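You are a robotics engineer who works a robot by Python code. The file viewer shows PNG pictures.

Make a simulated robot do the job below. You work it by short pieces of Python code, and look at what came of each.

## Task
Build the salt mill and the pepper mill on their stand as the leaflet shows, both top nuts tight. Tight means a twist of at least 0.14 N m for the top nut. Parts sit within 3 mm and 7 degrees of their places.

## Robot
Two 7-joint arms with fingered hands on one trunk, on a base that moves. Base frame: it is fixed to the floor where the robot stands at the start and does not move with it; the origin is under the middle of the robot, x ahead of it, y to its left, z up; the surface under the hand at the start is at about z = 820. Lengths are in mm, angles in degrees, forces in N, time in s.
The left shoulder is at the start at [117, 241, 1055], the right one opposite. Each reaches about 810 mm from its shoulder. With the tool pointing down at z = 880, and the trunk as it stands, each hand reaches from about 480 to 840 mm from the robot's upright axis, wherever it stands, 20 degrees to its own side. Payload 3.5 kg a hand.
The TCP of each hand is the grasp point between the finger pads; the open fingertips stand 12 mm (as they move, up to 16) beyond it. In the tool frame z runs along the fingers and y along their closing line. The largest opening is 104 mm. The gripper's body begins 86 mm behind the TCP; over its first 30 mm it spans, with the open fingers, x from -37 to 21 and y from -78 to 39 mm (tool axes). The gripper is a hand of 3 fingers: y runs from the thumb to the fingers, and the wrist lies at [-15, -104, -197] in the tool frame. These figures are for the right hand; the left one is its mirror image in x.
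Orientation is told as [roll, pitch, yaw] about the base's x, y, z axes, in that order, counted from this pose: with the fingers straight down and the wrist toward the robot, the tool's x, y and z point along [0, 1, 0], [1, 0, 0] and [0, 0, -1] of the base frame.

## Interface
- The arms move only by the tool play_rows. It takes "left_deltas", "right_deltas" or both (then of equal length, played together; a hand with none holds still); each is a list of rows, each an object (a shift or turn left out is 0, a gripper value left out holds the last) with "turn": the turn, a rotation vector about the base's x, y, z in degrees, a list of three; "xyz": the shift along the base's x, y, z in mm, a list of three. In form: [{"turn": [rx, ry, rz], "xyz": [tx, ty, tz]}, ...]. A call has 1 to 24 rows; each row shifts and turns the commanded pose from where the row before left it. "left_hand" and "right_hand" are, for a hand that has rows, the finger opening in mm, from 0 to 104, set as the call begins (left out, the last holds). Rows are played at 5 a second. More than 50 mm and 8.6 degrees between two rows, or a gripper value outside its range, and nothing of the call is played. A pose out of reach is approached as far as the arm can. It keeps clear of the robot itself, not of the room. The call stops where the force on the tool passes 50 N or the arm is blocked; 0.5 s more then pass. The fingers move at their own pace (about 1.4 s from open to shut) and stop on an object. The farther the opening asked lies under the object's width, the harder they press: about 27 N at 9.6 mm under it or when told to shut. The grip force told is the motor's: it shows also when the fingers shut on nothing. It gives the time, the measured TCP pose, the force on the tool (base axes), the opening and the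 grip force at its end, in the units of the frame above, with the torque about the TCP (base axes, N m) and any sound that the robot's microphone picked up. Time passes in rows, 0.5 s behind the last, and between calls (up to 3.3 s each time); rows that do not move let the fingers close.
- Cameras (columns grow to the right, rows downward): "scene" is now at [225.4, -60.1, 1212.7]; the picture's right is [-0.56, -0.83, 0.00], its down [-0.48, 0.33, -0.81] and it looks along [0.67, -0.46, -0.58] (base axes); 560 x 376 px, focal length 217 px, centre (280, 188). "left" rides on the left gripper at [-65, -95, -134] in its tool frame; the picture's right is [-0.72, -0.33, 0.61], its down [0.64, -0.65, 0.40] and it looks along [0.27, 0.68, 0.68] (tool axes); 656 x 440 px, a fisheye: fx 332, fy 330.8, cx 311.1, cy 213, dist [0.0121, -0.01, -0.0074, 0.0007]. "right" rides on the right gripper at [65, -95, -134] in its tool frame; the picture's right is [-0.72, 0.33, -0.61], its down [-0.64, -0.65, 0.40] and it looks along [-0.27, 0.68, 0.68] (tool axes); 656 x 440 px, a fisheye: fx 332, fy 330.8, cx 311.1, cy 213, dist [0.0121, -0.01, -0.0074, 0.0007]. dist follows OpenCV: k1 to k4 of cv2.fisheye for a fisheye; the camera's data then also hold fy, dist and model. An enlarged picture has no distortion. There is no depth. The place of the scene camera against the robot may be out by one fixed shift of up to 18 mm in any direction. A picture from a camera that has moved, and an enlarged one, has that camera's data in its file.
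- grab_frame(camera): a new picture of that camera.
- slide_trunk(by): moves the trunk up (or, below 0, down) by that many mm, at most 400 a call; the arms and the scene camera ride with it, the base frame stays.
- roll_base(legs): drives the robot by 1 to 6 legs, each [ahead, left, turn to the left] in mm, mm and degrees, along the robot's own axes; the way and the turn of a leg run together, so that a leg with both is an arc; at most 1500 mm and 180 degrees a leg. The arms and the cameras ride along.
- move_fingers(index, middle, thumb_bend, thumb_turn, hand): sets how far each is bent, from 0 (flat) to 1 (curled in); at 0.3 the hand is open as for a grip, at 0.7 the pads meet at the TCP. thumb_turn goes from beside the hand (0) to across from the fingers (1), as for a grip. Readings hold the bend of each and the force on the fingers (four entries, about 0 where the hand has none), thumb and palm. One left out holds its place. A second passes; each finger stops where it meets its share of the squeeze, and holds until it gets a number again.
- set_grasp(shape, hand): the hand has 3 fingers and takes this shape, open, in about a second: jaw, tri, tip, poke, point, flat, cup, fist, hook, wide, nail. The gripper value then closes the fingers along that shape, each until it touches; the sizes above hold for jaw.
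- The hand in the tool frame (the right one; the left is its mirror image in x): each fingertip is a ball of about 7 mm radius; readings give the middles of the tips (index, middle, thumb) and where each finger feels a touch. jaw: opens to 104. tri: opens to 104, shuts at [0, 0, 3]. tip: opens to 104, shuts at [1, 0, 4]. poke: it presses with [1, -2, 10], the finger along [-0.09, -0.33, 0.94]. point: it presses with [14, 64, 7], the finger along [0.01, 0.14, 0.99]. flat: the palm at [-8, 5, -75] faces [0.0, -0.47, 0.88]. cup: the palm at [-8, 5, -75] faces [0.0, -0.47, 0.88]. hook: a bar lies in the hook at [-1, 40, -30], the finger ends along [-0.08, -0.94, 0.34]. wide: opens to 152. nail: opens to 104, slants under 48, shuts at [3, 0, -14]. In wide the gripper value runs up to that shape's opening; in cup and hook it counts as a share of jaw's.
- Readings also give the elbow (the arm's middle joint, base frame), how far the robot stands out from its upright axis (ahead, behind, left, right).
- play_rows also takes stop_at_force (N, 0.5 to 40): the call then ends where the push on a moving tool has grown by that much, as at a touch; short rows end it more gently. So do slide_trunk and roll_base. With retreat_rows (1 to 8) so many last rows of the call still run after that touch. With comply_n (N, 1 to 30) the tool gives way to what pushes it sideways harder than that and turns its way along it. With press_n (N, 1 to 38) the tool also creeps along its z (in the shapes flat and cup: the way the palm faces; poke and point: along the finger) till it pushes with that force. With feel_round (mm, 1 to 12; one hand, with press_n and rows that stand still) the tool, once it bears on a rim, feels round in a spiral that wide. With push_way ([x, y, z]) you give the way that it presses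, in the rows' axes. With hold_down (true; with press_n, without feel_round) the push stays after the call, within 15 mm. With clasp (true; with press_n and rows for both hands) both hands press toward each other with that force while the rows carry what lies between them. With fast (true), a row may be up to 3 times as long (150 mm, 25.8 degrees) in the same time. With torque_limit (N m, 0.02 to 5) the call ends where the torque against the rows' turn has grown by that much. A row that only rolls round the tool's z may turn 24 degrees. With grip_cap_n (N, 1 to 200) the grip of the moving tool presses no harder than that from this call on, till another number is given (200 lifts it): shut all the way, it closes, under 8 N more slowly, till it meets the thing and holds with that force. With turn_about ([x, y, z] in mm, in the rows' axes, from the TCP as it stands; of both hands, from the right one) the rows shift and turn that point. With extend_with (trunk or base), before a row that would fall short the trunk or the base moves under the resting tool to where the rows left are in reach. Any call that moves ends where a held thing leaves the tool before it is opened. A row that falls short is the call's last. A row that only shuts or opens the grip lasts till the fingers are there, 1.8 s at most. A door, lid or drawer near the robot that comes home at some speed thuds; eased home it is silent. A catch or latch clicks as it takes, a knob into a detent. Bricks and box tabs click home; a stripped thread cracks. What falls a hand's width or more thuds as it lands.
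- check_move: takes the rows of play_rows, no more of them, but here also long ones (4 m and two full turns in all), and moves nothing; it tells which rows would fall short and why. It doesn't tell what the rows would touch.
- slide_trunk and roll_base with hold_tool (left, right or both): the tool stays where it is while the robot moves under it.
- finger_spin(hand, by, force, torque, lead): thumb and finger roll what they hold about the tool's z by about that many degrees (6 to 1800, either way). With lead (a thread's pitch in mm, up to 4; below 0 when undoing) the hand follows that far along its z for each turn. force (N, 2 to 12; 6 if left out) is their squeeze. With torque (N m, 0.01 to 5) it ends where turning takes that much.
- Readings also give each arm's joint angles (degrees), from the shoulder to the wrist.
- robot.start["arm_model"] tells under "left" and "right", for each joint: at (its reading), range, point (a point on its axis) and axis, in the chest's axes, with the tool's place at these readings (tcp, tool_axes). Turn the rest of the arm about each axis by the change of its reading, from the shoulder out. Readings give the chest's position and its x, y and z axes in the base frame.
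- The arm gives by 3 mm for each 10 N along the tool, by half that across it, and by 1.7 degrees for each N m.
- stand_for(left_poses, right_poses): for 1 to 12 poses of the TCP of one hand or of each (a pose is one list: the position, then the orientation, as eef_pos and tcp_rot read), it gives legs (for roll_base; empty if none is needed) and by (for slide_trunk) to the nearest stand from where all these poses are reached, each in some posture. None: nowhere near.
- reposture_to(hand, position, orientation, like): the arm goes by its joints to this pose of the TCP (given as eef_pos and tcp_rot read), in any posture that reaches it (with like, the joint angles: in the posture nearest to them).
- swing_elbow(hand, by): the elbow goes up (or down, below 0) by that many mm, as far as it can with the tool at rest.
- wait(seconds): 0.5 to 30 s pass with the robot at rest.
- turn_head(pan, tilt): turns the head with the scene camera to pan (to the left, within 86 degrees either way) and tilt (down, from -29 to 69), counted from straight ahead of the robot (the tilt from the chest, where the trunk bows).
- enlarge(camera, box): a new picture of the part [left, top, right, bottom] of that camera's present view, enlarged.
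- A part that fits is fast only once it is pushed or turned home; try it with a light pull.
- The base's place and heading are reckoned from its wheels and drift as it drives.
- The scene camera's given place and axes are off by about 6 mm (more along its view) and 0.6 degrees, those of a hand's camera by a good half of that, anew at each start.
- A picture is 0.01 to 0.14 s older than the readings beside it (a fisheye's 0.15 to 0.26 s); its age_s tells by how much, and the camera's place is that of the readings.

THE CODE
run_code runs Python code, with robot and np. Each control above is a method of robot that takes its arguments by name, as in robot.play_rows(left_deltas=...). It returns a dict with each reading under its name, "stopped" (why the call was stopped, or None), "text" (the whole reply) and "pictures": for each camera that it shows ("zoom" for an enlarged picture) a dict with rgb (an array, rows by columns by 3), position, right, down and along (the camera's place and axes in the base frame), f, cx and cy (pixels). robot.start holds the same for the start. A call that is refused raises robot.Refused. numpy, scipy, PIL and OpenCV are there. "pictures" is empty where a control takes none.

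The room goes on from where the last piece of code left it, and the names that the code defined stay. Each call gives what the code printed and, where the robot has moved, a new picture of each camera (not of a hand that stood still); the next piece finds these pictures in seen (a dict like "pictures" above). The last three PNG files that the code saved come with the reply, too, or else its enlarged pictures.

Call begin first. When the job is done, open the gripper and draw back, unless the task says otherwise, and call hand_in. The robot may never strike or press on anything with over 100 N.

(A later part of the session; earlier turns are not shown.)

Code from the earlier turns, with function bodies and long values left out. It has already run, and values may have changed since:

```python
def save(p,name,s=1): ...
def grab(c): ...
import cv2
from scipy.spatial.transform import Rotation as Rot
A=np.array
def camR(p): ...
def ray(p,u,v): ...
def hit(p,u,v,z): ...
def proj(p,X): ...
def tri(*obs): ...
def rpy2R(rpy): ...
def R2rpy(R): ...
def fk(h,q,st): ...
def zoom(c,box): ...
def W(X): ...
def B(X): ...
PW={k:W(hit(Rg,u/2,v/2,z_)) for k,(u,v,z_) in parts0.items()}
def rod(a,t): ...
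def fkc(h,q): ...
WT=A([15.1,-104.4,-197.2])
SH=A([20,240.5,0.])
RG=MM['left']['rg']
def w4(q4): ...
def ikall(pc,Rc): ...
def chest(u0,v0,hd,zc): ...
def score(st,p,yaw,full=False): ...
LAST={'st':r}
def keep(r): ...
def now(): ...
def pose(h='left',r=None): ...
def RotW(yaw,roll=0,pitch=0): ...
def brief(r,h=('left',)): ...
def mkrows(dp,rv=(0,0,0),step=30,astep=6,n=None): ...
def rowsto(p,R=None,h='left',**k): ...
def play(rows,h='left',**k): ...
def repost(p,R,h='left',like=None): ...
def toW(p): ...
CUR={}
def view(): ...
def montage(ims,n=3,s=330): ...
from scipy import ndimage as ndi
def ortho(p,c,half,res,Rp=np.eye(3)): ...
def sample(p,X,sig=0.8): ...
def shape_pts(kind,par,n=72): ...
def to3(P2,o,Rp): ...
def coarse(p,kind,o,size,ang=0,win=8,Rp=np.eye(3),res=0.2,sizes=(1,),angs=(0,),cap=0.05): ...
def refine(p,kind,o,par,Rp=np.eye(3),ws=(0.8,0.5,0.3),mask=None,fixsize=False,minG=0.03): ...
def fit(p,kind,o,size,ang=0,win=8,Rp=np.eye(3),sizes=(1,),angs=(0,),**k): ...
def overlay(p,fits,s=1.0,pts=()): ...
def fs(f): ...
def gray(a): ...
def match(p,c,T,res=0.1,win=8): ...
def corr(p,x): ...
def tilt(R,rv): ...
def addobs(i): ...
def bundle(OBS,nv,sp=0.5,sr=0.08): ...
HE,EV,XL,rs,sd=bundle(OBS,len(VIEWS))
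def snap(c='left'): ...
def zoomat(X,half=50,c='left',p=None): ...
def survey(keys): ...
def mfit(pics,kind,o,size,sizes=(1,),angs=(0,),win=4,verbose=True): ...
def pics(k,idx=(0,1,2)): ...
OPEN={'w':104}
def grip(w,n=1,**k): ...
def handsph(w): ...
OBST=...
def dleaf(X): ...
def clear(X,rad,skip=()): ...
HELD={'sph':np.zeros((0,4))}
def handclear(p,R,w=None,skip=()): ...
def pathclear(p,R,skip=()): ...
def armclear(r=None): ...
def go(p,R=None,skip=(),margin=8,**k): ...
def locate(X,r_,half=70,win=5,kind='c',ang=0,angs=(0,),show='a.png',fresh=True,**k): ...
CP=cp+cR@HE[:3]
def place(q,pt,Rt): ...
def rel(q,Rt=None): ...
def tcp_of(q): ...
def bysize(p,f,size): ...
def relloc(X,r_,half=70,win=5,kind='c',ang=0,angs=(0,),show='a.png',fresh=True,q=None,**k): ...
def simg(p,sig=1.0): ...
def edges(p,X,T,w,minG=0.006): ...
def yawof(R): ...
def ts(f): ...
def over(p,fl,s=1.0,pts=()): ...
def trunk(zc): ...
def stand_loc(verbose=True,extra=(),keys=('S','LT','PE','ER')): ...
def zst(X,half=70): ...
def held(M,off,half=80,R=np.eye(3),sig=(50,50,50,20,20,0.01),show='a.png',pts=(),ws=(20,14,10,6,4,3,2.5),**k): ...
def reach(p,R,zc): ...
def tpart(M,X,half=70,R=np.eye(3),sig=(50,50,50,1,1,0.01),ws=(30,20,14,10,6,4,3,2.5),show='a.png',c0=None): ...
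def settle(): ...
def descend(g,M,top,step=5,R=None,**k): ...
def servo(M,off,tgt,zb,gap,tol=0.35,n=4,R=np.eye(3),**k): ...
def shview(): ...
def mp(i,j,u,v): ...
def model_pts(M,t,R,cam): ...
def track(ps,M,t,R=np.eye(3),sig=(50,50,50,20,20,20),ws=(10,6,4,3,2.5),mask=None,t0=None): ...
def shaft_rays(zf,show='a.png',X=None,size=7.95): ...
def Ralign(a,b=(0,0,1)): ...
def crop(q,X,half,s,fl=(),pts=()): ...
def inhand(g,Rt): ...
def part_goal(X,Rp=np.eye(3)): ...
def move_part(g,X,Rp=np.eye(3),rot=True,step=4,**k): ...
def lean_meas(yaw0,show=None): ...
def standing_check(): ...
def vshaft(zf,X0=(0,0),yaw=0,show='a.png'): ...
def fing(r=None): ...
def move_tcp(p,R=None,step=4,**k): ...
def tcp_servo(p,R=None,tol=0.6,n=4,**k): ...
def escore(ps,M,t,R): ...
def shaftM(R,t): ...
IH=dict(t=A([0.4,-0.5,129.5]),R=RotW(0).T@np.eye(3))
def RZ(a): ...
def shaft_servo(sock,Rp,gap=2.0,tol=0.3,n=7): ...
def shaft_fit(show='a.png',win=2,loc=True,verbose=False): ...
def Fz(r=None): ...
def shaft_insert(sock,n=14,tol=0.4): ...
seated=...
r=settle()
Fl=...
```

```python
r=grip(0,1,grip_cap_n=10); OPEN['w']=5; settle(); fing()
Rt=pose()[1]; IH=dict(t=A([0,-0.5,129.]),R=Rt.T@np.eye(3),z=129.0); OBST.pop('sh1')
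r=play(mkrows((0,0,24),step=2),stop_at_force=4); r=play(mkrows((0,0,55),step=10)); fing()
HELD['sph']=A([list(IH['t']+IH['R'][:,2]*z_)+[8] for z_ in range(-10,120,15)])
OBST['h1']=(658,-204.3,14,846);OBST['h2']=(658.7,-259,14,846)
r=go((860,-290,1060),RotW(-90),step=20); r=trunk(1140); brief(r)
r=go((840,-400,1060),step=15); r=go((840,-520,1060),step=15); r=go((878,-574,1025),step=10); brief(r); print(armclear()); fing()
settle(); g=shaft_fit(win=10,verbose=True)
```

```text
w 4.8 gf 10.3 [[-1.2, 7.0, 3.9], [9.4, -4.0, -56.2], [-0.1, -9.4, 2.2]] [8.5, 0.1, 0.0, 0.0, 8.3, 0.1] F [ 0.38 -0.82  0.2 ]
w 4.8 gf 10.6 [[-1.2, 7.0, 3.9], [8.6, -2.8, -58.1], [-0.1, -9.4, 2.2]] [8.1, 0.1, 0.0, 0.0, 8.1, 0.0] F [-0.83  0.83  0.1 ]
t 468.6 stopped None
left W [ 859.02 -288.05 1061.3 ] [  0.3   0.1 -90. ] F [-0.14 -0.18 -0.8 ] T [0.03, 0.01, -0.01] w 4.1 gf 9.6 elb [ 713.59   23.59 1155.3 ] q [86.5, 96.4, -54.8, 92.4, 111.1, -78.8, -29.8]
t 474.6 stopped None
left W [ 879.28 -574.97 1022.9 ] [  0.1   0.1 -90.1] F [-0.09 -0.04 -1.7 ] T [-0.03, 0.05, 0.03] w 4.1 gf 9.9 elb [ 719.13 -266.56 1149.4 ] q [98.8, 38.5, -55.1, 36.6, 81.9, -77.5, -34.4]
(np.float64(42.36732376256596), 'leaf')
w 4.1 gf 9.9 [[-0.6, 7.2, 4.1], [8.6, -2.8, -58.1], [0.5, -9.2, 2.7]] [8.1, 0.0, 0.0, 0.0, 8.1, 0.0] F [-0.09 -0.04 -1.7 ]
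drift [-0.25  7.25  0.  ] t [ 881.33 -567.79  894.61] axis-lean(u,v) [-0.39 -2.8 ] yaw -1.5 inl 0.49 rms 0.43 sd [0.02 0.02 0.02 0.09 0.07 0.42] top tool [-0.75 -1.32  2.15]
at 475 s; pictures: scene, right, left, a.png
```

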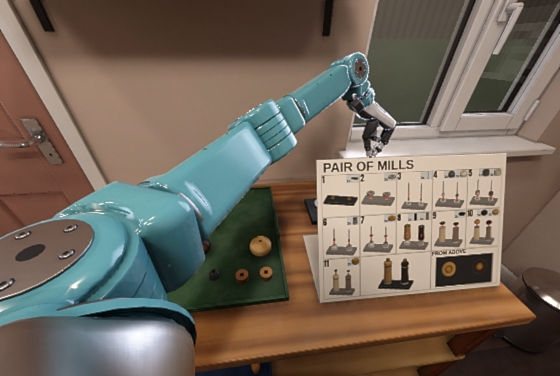

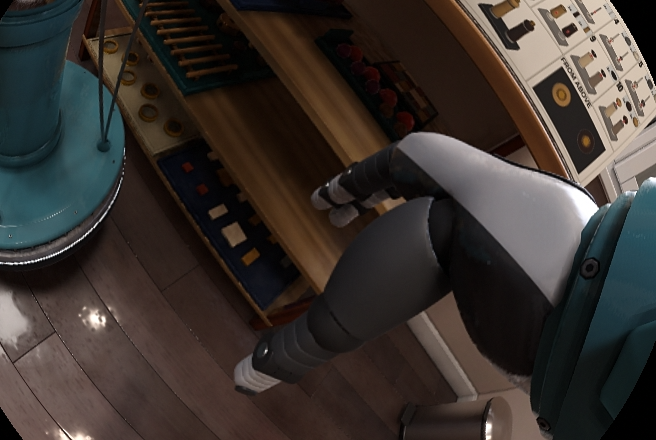

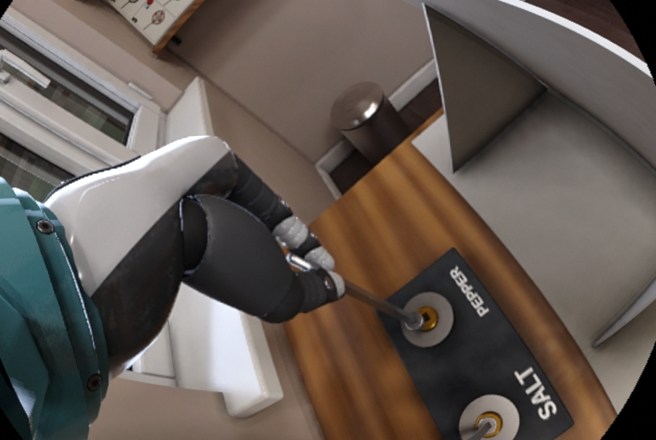

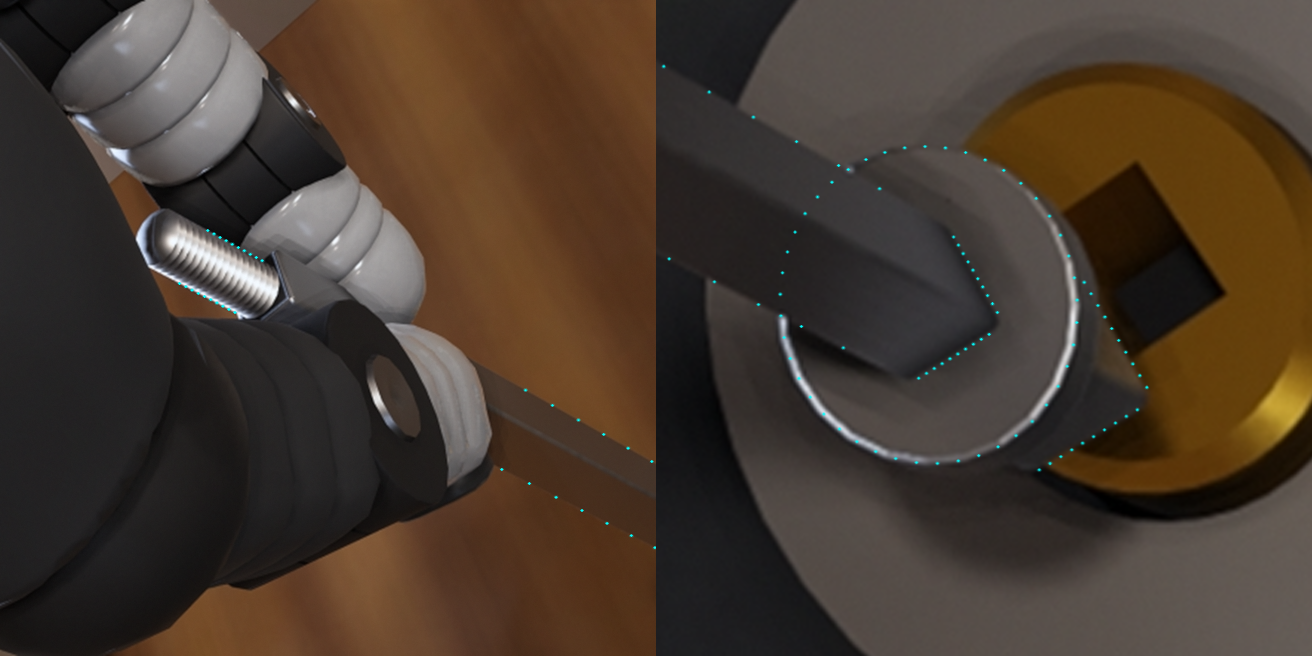

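```python
move_part(g,XL['pep']+A([0,0,16.5+5]),RZ(0.3)); settle(); print(armclear()); g=shaft_fit(win=3,verbose=True)
if armclear()[0]<25:
    r=keep(robot.swing_elbow(hand='left',by=15)); brief(r); print(armclear())
g,e=shaft_insert(XL['pep']); print(armclear())
```

```text
(np.float64(38.020637874510975), 'leaf')
drift [-0.25  0.75  0.  ] t [ 879.27 -574.96  878.64] axis-lean(u,v) [ 0.02 -0.64] yaw -0.5 inl 0.49 rms 0.44 sd [0.02 0.02 0.02 0.08 0.06 0.39] top tool [-0.6  -1.05  2.18]
foot [-0.79  2.26  5.9 ] lean [ 0.09 -0.96] yaw -0.6 inl 0.49 F [ 0.45  0.21 -0.5 ]
foot [ 0.39 -0.07  1.57] lean [-0.09 -0.93] yaw -0.8 inl 0.46 F [ 0.45  0.21 -1.  ]
  down
foot [-0.    0.28 -2.99] lean [ 0.12 -0.59] yaw -0.8 inl 0.42 F [ 0.56 -0.95 -0.8 ]
(np.float64(33.933464552226106), 'leaf')
at 482 s; pictures: scene, left, a.png
```

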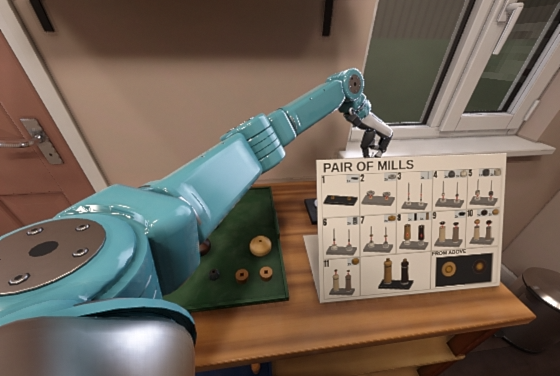

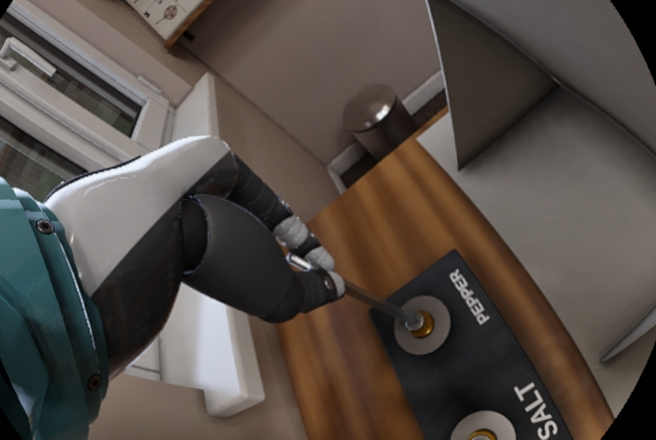

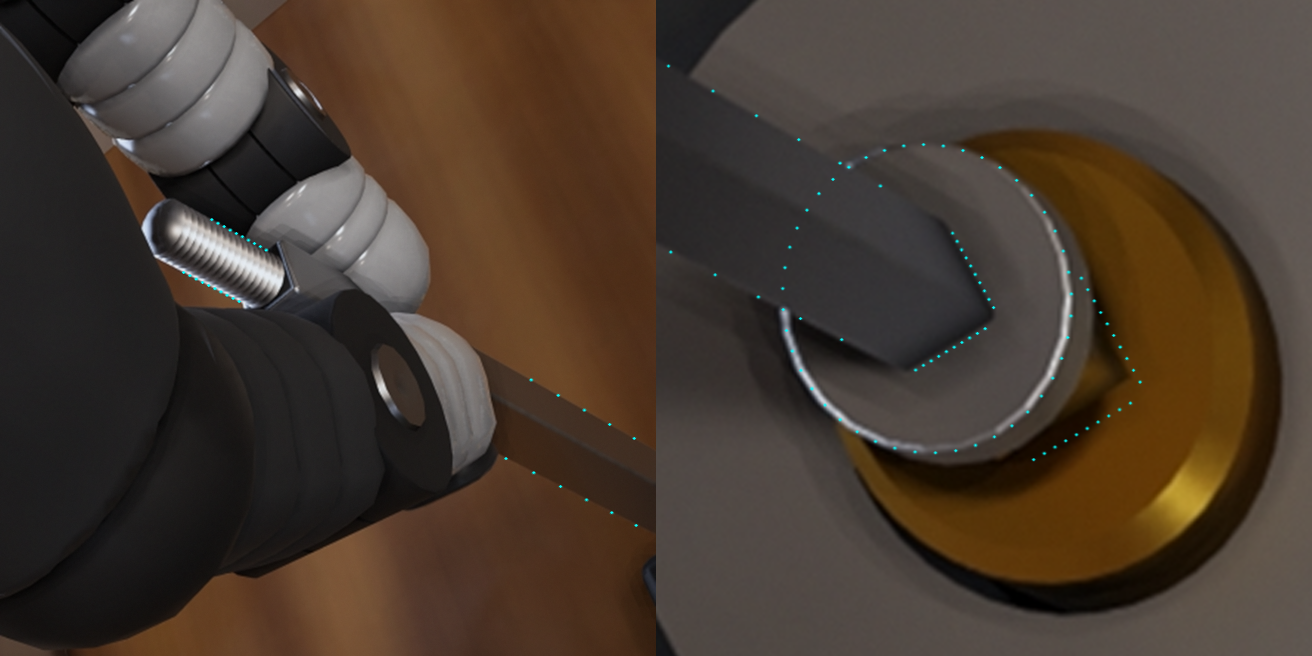

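```python
r=play(mkrows((0,0,-13),step=1),stop_at_force=3); settle(); fing(); stand_loc(False); print('flange z',(CUR['pt']+CUR['Rt']@IH['t']))
if (CUR['pt']+CUR['Rt']@IH['t'])[2]<860.5:
    r=grip(24,6); fing(); HELD['sph']=np.zeros((0,4))
    play(mkrows((0,0,50),step=5)); settle(); g=seated(XL['pep']); OBST['shP']=(879.8,-576.4,4.5,1017); brief(LAST['st'])
```

```text
!! stopped in row 13 (left hand): the force on the tool changed by as much as was asked; the commanded pose now lies on the row's line, as far along as the tool got []
w 5.6 gf 9.9 [[-2.6, 6.6, 2.6], [8.6, -2.8, -58.1], [0.5, -9.2, 2.7]] [8.6, 0.0, 0.1, 0.1, 8.5, 0.0] F [ 0.39 -0.59  0.4 ]
flange z [ 879.42 -576.98  858.82]
w 25.9 gf 0.0 [[-0.5, 19.7, 4.0], [7.6, -4.3, -46.7], [0.5, -20.2, 2.5]] [0.0, 0.1, 0.1, 0.0, 0.0, 0.0] F [ 0.09  0.04 -0.2 ]
t [ 879.67 -576.62  859.3 ] axis-lean(u,v) [-0.36  0.58] yaw -2.0 inl 0.48 rms 0.44 sd [0.02 0.02 0.02 0.17 0.12 0.7 ] tip [ 878.69 -575.07 1012.99]
t 491.2 stopped None
left W [ 878.9 -578.9 1036.1] [ -0.1  -2.6 -88. ] F [ 0.1   0.27 -0.8 ] T [-0.01, 0.0, -0.02] w 25.9 gf 0.1 elb [ 724.07 -256.09 1147.2 ] q [99.8, 40.9, -57.0, 41.1, 84.0, -75.6, -30.0]
at 491 s; pictures: scene, left, a.png
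```

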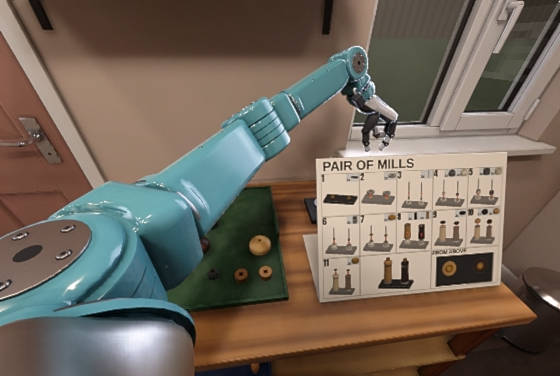

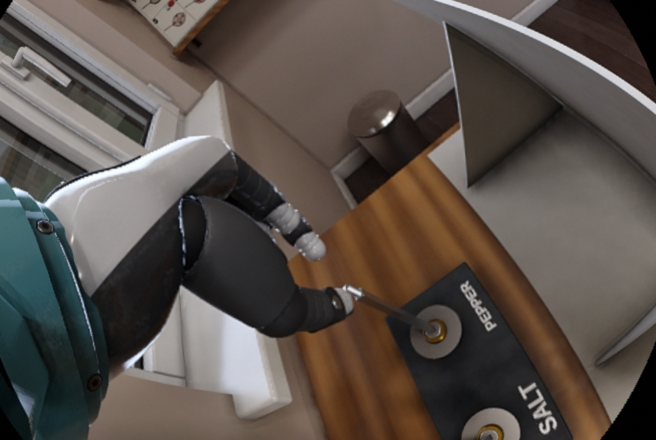

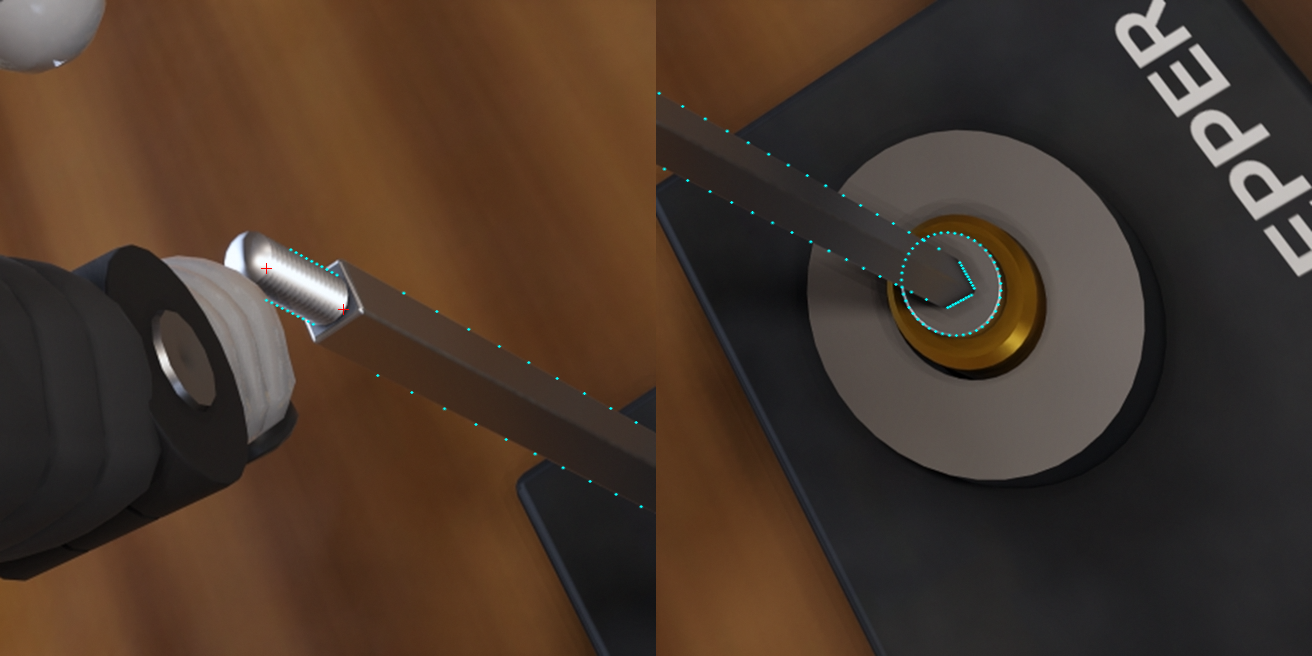

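```python
r=go((870,-540,1060),RotW(-85),step=15); r=go((860,-290,1060),RotW(-85)); r=trunk(1300)
r=go((730,-150,960),RotW(-95)); r=go((690,-135,905),RotW(-95),step=15); brief(r); settle()
p=snap(); qa=zoomat(PW['coneD']-A([0,0,7]),40)
r=go((670,-60,920),RotW(-110),step=15); settle(); p=snap(); qb=zoomat(PW['coneD']-A([0,0,7]),40)
r=go((700,150,930),RotW(-100),step=20); brief(r); settle(); p=snap(); qc=zoomat(PW['coneW']-A([0,0,7]),60); qd=zoomat(PW['spr1']-A([0,0,7]),40); qe=zoomat(PW['bush1']-A([0,0,5]),50)
r=go((640,220,930),RotW(-100),step=20); brief(r); settle(); p=snap(); qf=zoomat(PW['coneW']-A([0,0,7]),60); qg=zoomat(PW['spr1']-A([0,0,7]),40)
save(montage([qa,qb,qc,qf,qd,qg],3,480),'a.png')
```

```text
t 501.2 stopped None
left W [ 692.88 -136.68  905.  ] [  0.   -0.1 -95. ] F [-0.03  0.54 -0.6 ] T [-0.01, 0.01, 0.0] w 26.0 gf 0.1 elb [ 636.02  130.08 1311.1 ] q [75.0, 113.1, -122.7, 117.5, 128.9, -15.3, -76.5]
t 507.0 stopped None
left W [700.31 148.37 930.5 ] [  -0.1   -0.2 -100.2] F [ 0.46  0.43 -0.2 ] T [0.01, -0.01, -0.03] w 26.0 gf 0.1 elb [ 509.76  205.38 1290.2 ] q [91.6, 140.4, -127.0, 78.4, 139.7, -69.4, -124.1]
t 509.2 stopped None
left W [640.34 219.71 929.7 ] [   0.    -0.2 -100.2] F [ 1.05  0.6  -0.4 ] T [-0.03, -0.03, -0.02] w 26.0 gf 0.0 elb [ 477.17  211.14 1295.8 ] q [90.6, 146.6, -131.2, 70.7, 141.7, -75.9, -137.3]
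at 510 s; pictures: scene, right, left, a.png
```

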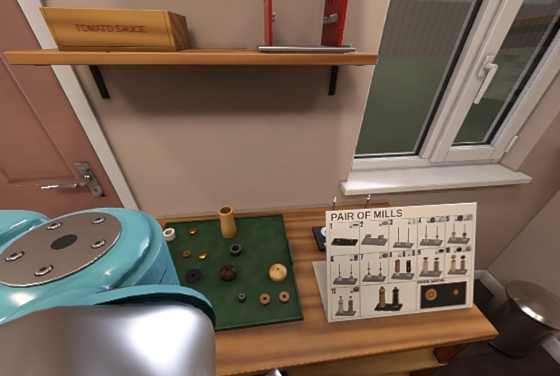

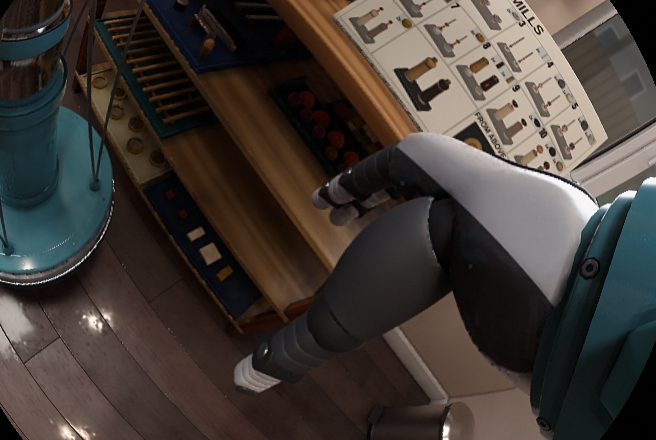

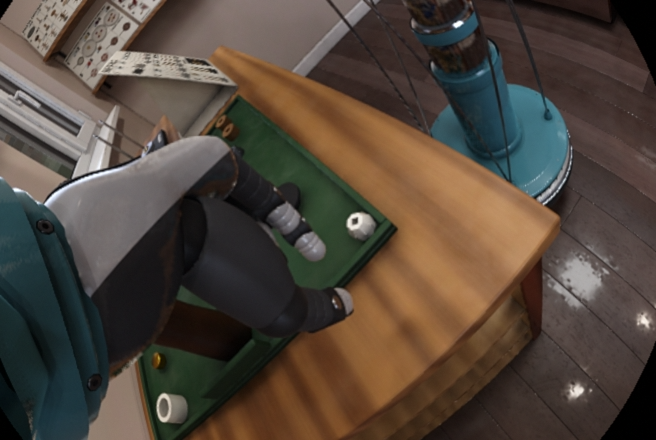

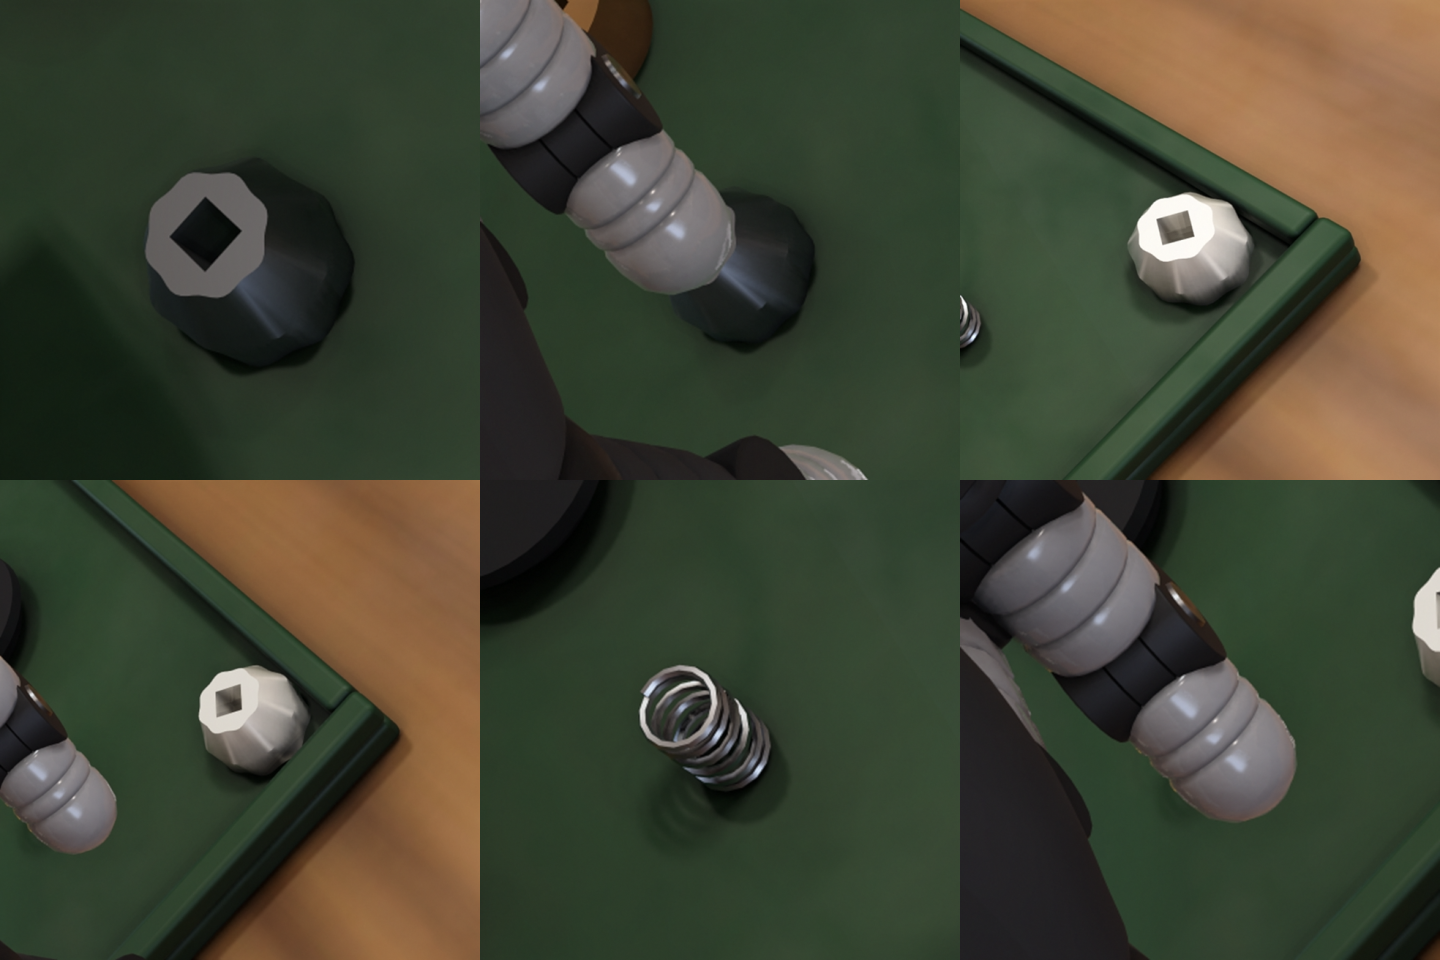

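```python
s=656/480
X,e=tri((qc,215*s,227*s),(qf,229*s,220*s)); print('coneW top',X,e)
fc=fit(qc,'s',X,6.7,angs=range(-45,45,5),win=2); ff=fit(qf,'s',X,6.7,angs=range(-45,45,5),win=2); print(fs(fc),fs(ff))
print('rim outer corner top',*tri((qc,(1352-960)*s,237*s),(qf,393*s,(722-480)*s)))
print('rim inner corner top',*tri((qc,(1290-960)*s,243*s),(qf,330*s,(714-480)*s)))
for q_,pts_ in ((qc,[(1040,60),(1200,160),(1060,470),(1230,295)]),):
    for u,v in pts_: print(hit(q_,(u-960)*s,v*s,834))
fa=fit(qa,'s',hit(qa,205*s,234*s,846),6.7,7,win=2); print('coneD',fs(fa),bysize(qa,fa,6.7))
def rings_over(q,c,lst,sc=1.0):
    M=[('c',r_,z_,'all') for r_,z_ in lst]; return over(q,[dict(M=M,t=A(c),R=np.eye(3))],sc)
cD=hit(qa,205*s,234*s,845.6); cW=fc['c']
lst=[(7.2,0),(11.5,-11),(11.5,-18)]
save(np.hstack([rings_over(qa,cD,lst),rings_over(qf,ff['c'],lst)]),'a.png')
print('spring top',hit(qd,198*s,226*s,848),'bottom',hit(qd,252*s,270*s,828))
save(np.hstack([qd['rgb'],qe['rgb']]),'b.png')
```

```text
coneW top [614.51 140.44 844.31] [0.7, 0.7]
[615.15 141.13 844.31] size 6.71 ang -36.2 inl 1.00 [614.26 139.83 844.31] size 6.68 ang -36.1 inl 1.00
rim outer corner top [592.49 162.2  824.29] [0.7, 0.7]
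rim inner corner top [601.6  156.55 834.04] [0.9, 0.9]
[596.27  73.07 834.  ]
[597.08 128.27 834.  ]
[672.3  156.77 834.  ]
[618.73 155.98 834.  ]
coneD [ 671.69 -138.42  846.  ] size 6.65 ang 7.4 inl 1.00 [ 671.97 -139.3   844.37]
spring top [664.47 109.16 848.  ] bottom [664.52 108.15 828.  ]
at 510 s; pictures: a.png, b.png
```

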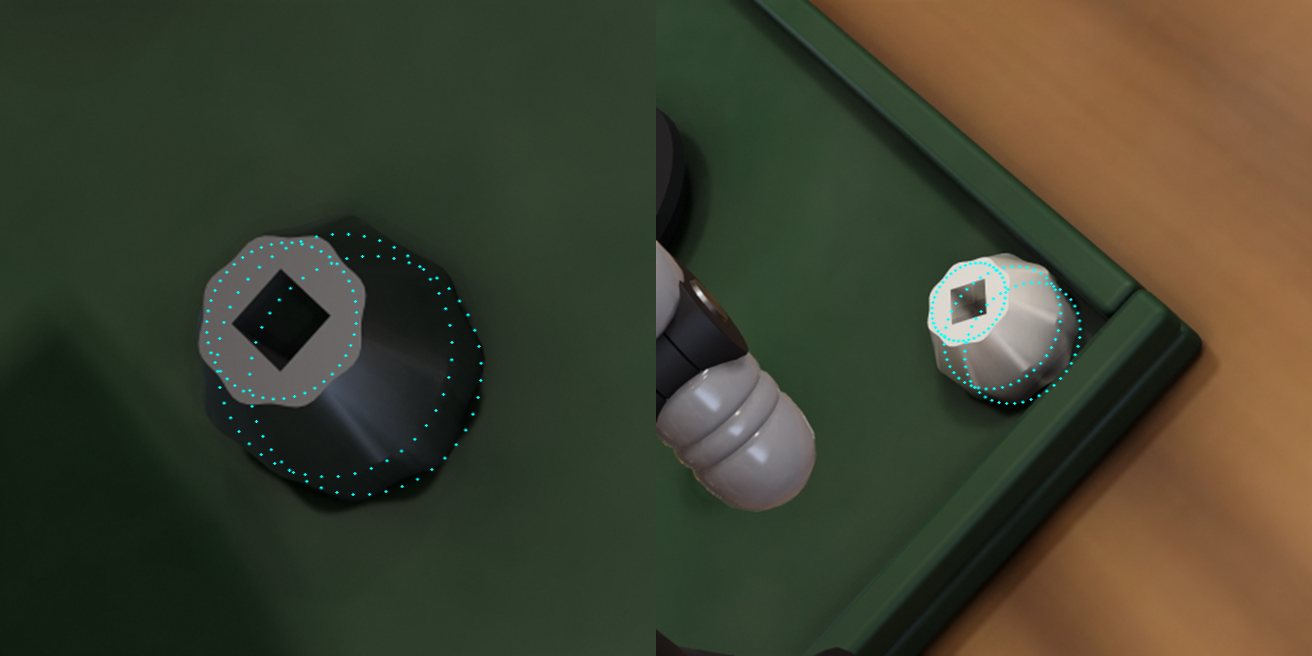

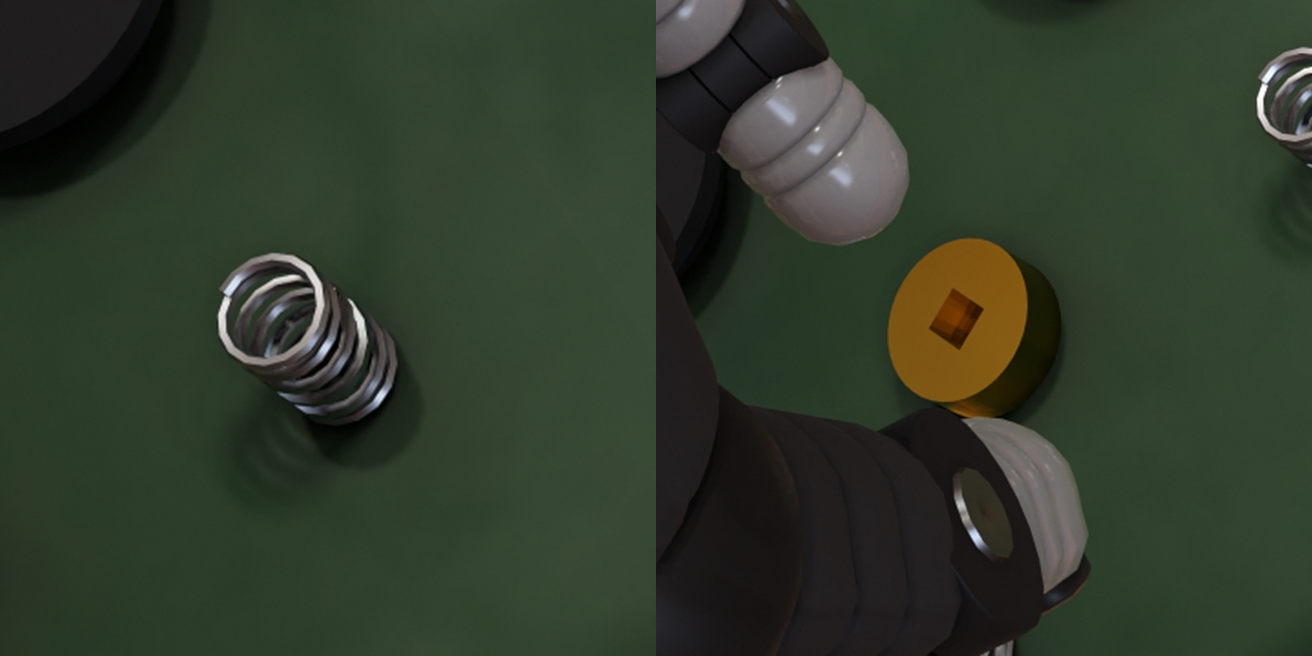

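```python
def RL(yaw,lean):
    R=RotW(yaw); return Rot.from_rotvec(-np.radians(lean)*R[:,1]).as_matrix()@R
print((RL(-90,25)@WT))
def clearN(X,rad,keys):
    d=np.minimum(dleaf(X),1070-X[...,0])
    for k in keys:
        u,v,r_,top=OBST[k]; d=np.minimum(d,np.hypot(np.maximum(np.hypot(X[...,0]-u,X[...,1]-v)-r_,0),np.maximum(X[...,2]-top,0)))
    return (d-rad).min(-1)
def armopt(p,R,zc,keys,xy=None):
    hd=LAST['st']['robot x, y, heading']; xy=W([hd[0],hd[1],0]) if xy is None else xy; c,C=chest(xy[0],xy[1],hd[2]+25,zc)
    Q,E,Wr=ikall(C.T@(A(p,float)-c),C.T@R)
    if not len(Q): return -99,None,None
    E=E@C.T+c;Wr=C@Wr+c;S=C@SH+c; t=np.linspace(0,1,12)[None,:,None]
    X=np.concatenate([S+(E[:,None]-S)*t,E[:,None]+(Wr-E[:,None])*t],1); cl=clearN(X,np.r_[np.full(12,58),np.linspace(55,45,12)],keys)
    jm=np.minimum(Q-RG[:,0],RG[:,1]-Q); jm[:,3]=np.minimum(Q[:,3]-20,144-Q[:,3]); jm=jm.min(1); cl=np.where((jm>5)&(Q[:,5]<0),cl,-99); i=cl.argmax()
    return cl[i],E[i],Q[i]
hs=handsph(24)
for name,own,oth in (('pep','shP','shS'),('salt','shS','shP')):
    print(name)
    for lean in (22,26,32):
        row=[]
        for yaw in range(-100,1,10):
            R=RL(yaw,lean); zmin=None
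            for z_ in range(1040,865,-6):
                p_=A([*XL[name][:2],z_]); hc=clearN(p_+hs[:,:3]@R.T,hs[:,3],(oth,'bodyL'))
                if hc<12: break
                if (1040-z_)%24==0 or z_<930:
                    if max(armopt(p_,R,zc,(oth,own,'bodyL'))[0] for zc in (1080,1130,1180))<15: break
                zmin=z_
            row.append('%d:%s'%(yaw,zmin))
        print(' lean',lean,'own %.0f'%clearN(A([*XL[name][:2],870])+hs[:,:3]@RL(-50,lean).T,hs[:,3],(own,)),row)
```

```text
[ 97.03 104.4  172.34]
pep
 lean 22 own 7 ['-100:None', '-90:None', '-80:None', '-70:926', '-60:944', '-50:956', '-40:956', '-30:950', '-20:944', '-10:956', '0:974']
 lean 26 own 7 ['-100:None', '-90:None', '-80:None', '-70:920', '-60:950', '-50:962', '-40:962', '-30:962', '-20:956', '-10:956', '0:980']
 lean 32 own 7 ['-100:None', '-90:None', '-80:None', '-70:None', '-60:950', '-50:968', '-40:974', '-30:974', '-20:968', '-10:962', '0:992']
salt
 lean 22 own 7 ['-100:None', '-90:866', '-80:866', '-70:866', '-60:866', '-50:866', '-40:866', '-30:866', '-20:866', '-10:950', '0:974']
 lean 26 own 7 ['-100:None', '-90:866', '-80:866', '-70:866', '-60:866', '-50:866', '-40:866', '-30:866', '-20:866', '-10:944', '0:980']
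 lean 32 own 7 ['-100:None', '-90:None', '-80:866', '-70:866', '-60:866', '-50:866', '-40:866', '-30:866', '-20:866', '-10:926', '0:980']
at 510 s; pictures: none, as the robot has not moved
```

```python
name,own,oth='pep','shP','shS'
hs2=hs[(hs[:,2]<-30)]
for lean in (12,15,18,21,24):
    row=[]
    for yaw in range(-100,-59,5):
        R=RL(yaw,lean); zmin=None;why=''
        for z_ in range(1040,865,-5):
            p_=A([*XL[name][:2],z_]); hc=clearN(p_+hs[:,:3]@R.T,hs[:,3],(oth,'bodyL'))
            if hc<10: why='h';break
            if clearN(p_+hs2[:,:3]@R.T,hs2[:,3],(own,))<3: why='o';break
            if (1040-z_)%20==0 or z_<950:
                if max(armopt(p_,R,zc,(oth,own,'bodyL'))[0] for zc in (1050,1090,1130,1170))<12: why='a';break
            zmin=z_
        row.append('%d:%s%s'%(yaw,zmin,why))
    print(' lean',lean,row)
for zc in (1050,1090,1130,1170): print(zc,[armopt((879.8,-576.4,z_),RL(-75,20),zc,('shS','shP'))[:2] for z_ in (1035,920)])
```

```text
lean 12 ['-100:Nonea', '-95:Nonea', '-90:Nonea', '-85:Nonea', '-80:945o', '-75:945o', '-70:945o', '-65:945o', '-60:945o']
 lean 15 ['-100:Nonea', '-95:Nonea', '-90:Nonea', '-85:Nonea', '-80:Nonea', '-75:940o', '-70:940o', '-65:940o', '-60:940o']
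 lean 18 ['-100:Nonea', '-95:Nonea', '-90:Nonea', '-85:Nonea', '-80:Nonea', '-75:910h', '-70:920h', '-65:930h', '-60:935h']
 lean 21 ['-100:Nonea', '-95:Nonea', '-90:Nonea', '-85:Nonea', '-80:Nonea', '-75:Nonea', '-70:920h', '-65:930h', '-60:940h']
 lean 24 ['-100:Nonea', '-95:Nonea', '-90:Nonea', '-85:Nonea', '-80:Nonea', '-75:Nonea', '-70:920h', '-65:930h', '-60:945h']
1050 [(np.float64(-99.0), array([ 723.34, -301.21, 1108.02])), (np.float64(43.681370611493), array([ 753.74, -238.85, 1085.48]))]
1090 [(np.float64(-99.0), array([ 718.41, -296.12, 1126.77])), (np.float64(37.492424248680045), array([ 744.03, -246.74, 1102.93]))]
1130 [(np.float64(-99.0), array([ 703.36, -299.12, 1169.26])), (np.float64(22.745233400453166), array([ 724.16, -269.29, 1131.98]))]
1170 [(-99, None), (-99, None)]
at 510 s; pictures: none, as the robot has not moved
```

```python
for xy in ((197,-165),(222,-190),(222,-220),(222,-250)):
    print(xy)
    for lean in (19,22):
        row=[]
        for yaw in range(-100,-64,5):
            R=RL(yaw,lean); zmin=None;why=''
            for z_ in range(1040,865,-5):
                p_=A([*XL[name][:2],z_]); hc=clearN(p_+hs[:,:3]@R.T,hs[:,3],(oth,'bodyL'))
                if hc<10: why='h';break
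                if (1040-z_)%20==0 or z_<950:
                    if max(armopt(p_,R,zc,(oth,own,'bodyL'),xy)[0] for zc in (1060,1110,1160))<15: why='a';break
                zmin=z_
            row.append('%d:%s%s'%(yaw,zmin,why))
        print(' lean',lean,row)
```

```text
(197, -165)
 lean 19 ['-100:Nonea', '-95:Nonea', '-90:Nonea', '-85:Nonea', '-80:Nonea', '-75:Nonea', '-70:920h', '-65:930h']
 lean 22 ['-100:Nonea', '-95:Nonea', '-90:Nonea', '-85:Nonea', '-80:Nonea', '-75:Nonea', '-70:920h', '-65:930h']
(222, -190)
 lean 19 ['-100:Nonea', '-95:Nonea', '-90:895h', '-85:890h', '-80:890h', '-75:910h', '-70:920h', '-65:930h']
 lean 22 ['-100:Nonea', '-95:Nonea', '-90:Nonea', '-85:895h', '-80:890h', '-75:905h', '-70:920h', '-65:930h']
(222, -220)
 lean 19 ['-100:Nonea', '-95:900h', '-90:895h', '-85:890h', '-80:890h', '-75:910h', '-70:920h', '-65:930h']
 lean 22 ['-100:Nonea', '-95:Nonea', '-90:895h', '-85:895h', '-80:890h', '-75:905h', '-70:920h', '-65:930h']
(222, -250)
 lean 19 ['-100:900h', '-95:900h', '-90:895h', '-85:890h', '-80:890h', '-75:910h', '-70:920h', '-65:930h']
 lean 22 ['-100:895h', '-95:895h', '-90:895h', '-85:895h', '-80:890h', '-75:905h', '-70:920h', '-65:930h']
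at 510 s; pictures: none, as the robot has not moved
```

```python
PW['coneW']=A([614.7,140.5,844.3]); PW['coneD']=A([671.8,-139.5,844.3]); PW['spr1']=A([664.3,108.3,848]); OBST['coneW']=(614.7,140.5,12.5,845)
r=go((660,160,1000),RotW(-100),step=20); r=go((780,-60,1060),RotW(-90)); r=go((850,-200,1070),RotW(-85))
r=keep(robot.roll_base(legs=[[45,3,0]],stop_at_force=10)); brief(r); print(W(r['robot x, y, heading'][:2]+[0]),r['robot x, y, heading'])
r=go((870,-330,1060),RotW(-80))
for k in range(3):
    play(mkrows((0,0,-3),n=1)); settle(); stand_loc(); print(CUR['pt']-tcp_of(CUR['left'])[0],CUR['pt']-pose()[0])
```

```text
t 516.7 stopped None
left W [ 872.91 -239.76 1067.6 ] [  0.4   0.3 -85. ] F [0.18 0.08 0.7 ] T [0.0, 0.02, 0.02] w 26.0 gf 0.1 elb [ 693.13   54.21 1355.2 ] q [52.1, 108.5, -68.6, 97.4, 129.8, -42.1, -51.0]
[ 220.36 -200.45    0.  ] [115.0, -274.8, -86.7]
loc ['S', 'LT', 'PE', 'ER'] dx [ 0.21  0.13 -0.21  0.03  0.05  0.05] maxres 0.11 TCP [ 871.13 -327.72 1057.46] [ -0.08  -0.11 -80.16]
[-0.31  0.22 -0.08] [ 2.42 -1.6   0.16]
loc ['S', 'LT', 'PE', 'ER'] dx [-0.27 -0.57  0.23  0.06 -0.    0.02] maxres 0.15 TCP [ 870.94 -328.57 1055.32] [ -0.06  -0.15 -80.17]
[-0.07 -0.79  0.31] [ 0.14 -0.11 -0.48]
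loc ['S', 'LT', 'PE', 'ER'] dx [ 0.33  0.61  0.09 -0.06  0.04  0.04] maxres 0.22 TCP [ 871.3  -328.71 1052.37] [ -0.15  -0.1  -80.17]
[ 0.09  0.64 -0.63] [0.84 0.68 0.77]
at 522 s; pictures: scene, right, left, 1312_zoom.png, 1313_zoom.png, 1314_zoom.png
```

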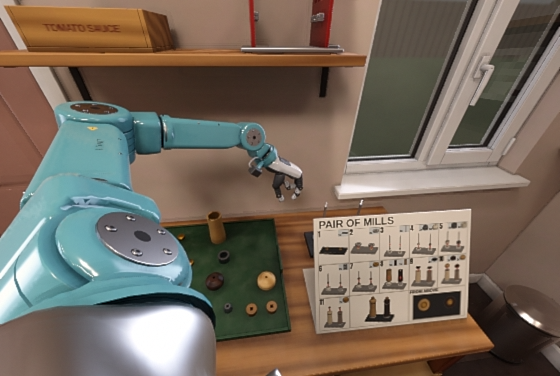

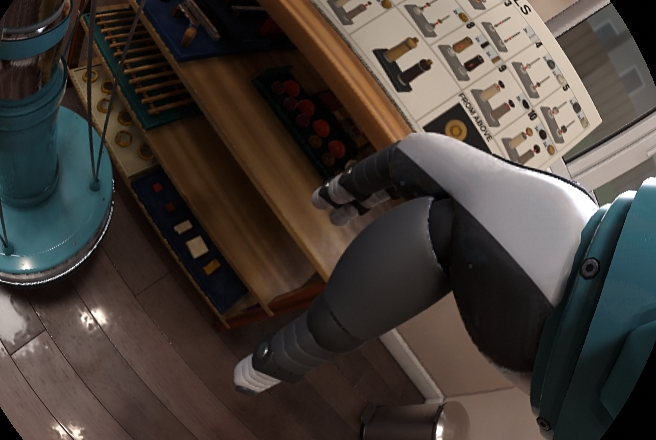

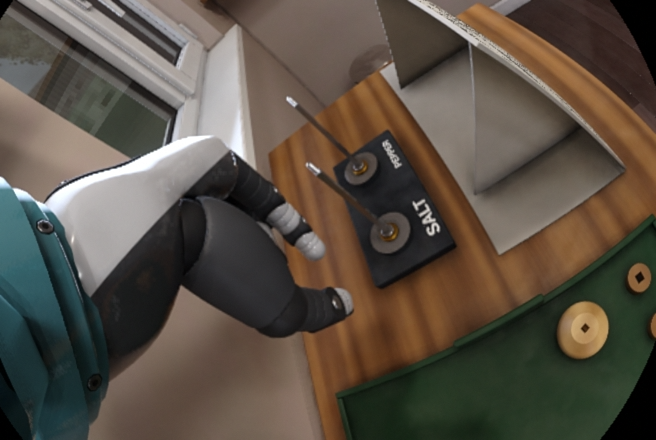

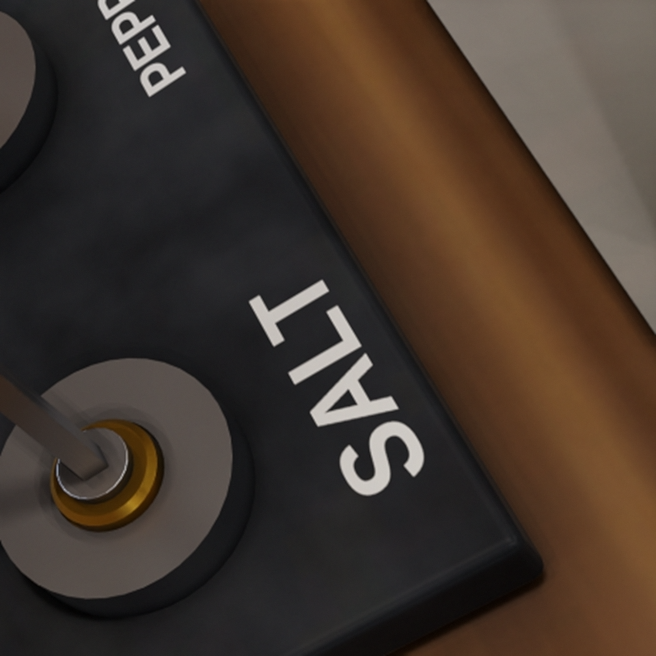

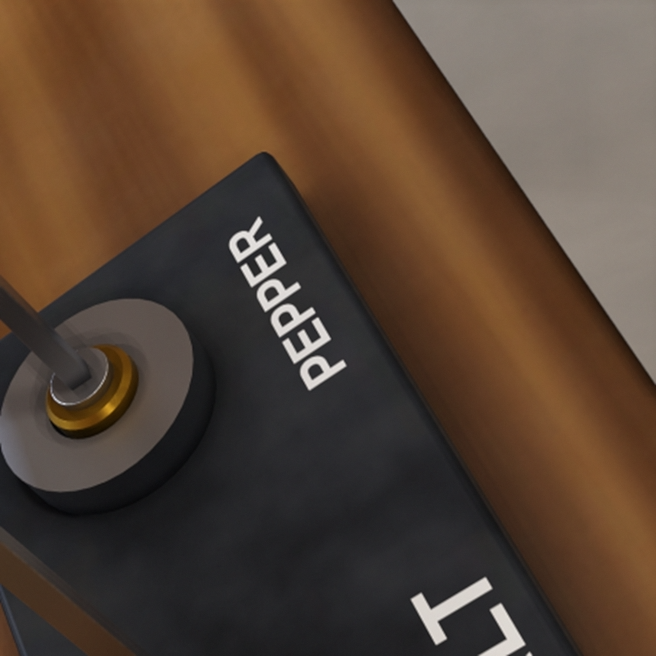

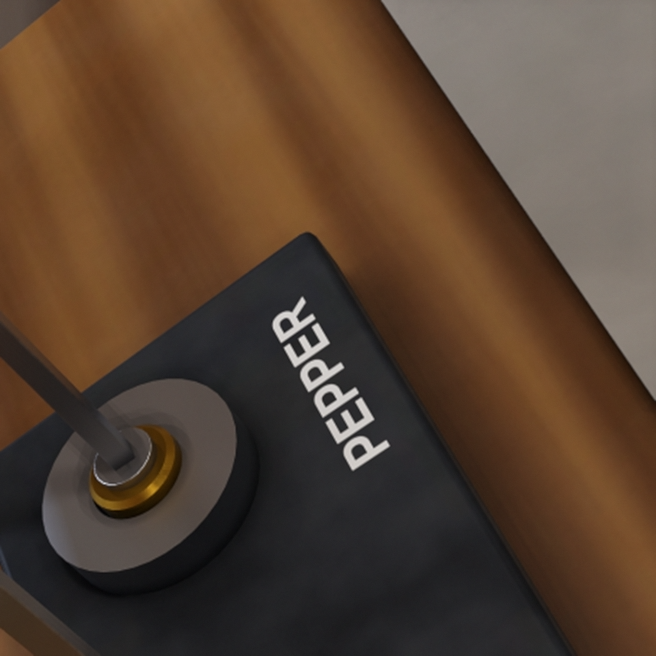

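```python
fa=fit(qa,'s',hit(qa,205*s,234*s,844.3),6.7,7,win=2); print(fs(fa))
an=np.radians(np.arange(0,360,2.)); rr=np.linspace(6,9.5,141)
Xs=fa['c']+np.stack([np.outer(np.cos(an+np.radians(fa['ang'])),rr),np.outer(np.sin(an+np.radians(fa['ang'])),rr),np.zeros((len(an),len(rr)))],-1)
I=sample(qa,Xs).mean(-1); G=-ndi.gaussian_filter1d(I,2,axis=1,order=1); rad=rr[G.argmax(1)]*6.7/fa['size']
Ff=np.fft.rfft(rad)/len(rad); print([(k,round(abs(Ff[k])*(2 if k else 1),3),round(np.degrees(np.angle(Ff[k])))) for k in range(20) if abs(Ff[k])>0.02])
_mp2=model_pts
def model_pts(M,t,R,cam):
    Ms=[m for m in M if m[0]!='p']; Ps=[];Ts=[]
    if Ms: a,b=_mp2(Ms,t,R,cam); Ps.append(a);Ts.append(b)
    for m in M:
        if m[0]=='p': Ps.append(m[1]); T=np.roll(m[1],-1,0)-np.roll(m[1],1,0); Ts.append(T/np.linalg.norm(T,axis=1)[:,None])
    return np.vstack(Ps),np.vstack(Ts)
for yw in (-74.6,15.4,-164.6): print(yw,handclear((672,-139.5,839),RL(yw,20),40,skip=('coneD',)),[[int(reach((672,-139.5,z_),RL(yw,20),zc)) for z_ in (839,900,1000)] for zc in (1250,1320,1380)])
```

```text
[ 671.98 -139.34  844.3 ] size 6.70 ang 7.4 inl 1.00
[(0, np.float64(8.007), 0), (8, np.float64(0.299), -132)]
-74.6 (np.float64(15.484687261318268), 'h1') [[31, 22, 13], [34, 33, 19], [57, 34, 27]]
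15.4 (np.float64(11.694628315448572), 'headD') [[3, -99, -99], [16, 5, -99], [21, 17, -99]]
-164.6 (np.float64(20.546578816555957), 'h1') [[41, 33, 25], [50, 46, 33], [48, 48, 37]]
at 522 s; pictures: none, as the robot has not moved
```

```python
an=np.radians(np.arange(0,360,3.)); rad=8.007+0.299*np.cos(8*an-np.radians(132))
MCONE=[('s',6.7,0),('p',np.c_[rad*np.cos(an),rad*np.sin(an),0*an])]
r=go((800,-200,1040),RL(-74.6,20)); r=grip(40,4)
r=go((690,-145,930),RL(-74.6,20),step=20); r=go((672,-139.5,875),RL(-74.6,20),step=10); brief(r); settle()
g=tpart(MCONE,PW['coneD'],half=45,R=RZ(7.4),sig=(5,5,5,.2,.2,3),c0=('s',6.7,6))
```

```text
t 528.3 stopped None
left W [ 674.19 -139.66  877.6 ] [-20.2   0.5 -74.5] F [ 0.35 -0.28 -0.7 ] T [-0.01, 0.0, 0.01] w 40.8 gf 0.0 elb [ 629.31  120.33 1281.6 ] q [93.6, 119.2, -145.1, 109.3, 144.9, -22.7, -75.9]
t [ -2.85  -0.5  -31.47] axis-lean(u,v) [ 0.   -0.02] yaw 7.4 inl 0.78 rms 0.11 sd [0.06 0.15 0.3  0.18 0.18 0.31] W [ 671.64 -139.37  844.65]
at 529 s; pictures: scene, left, a.png
```

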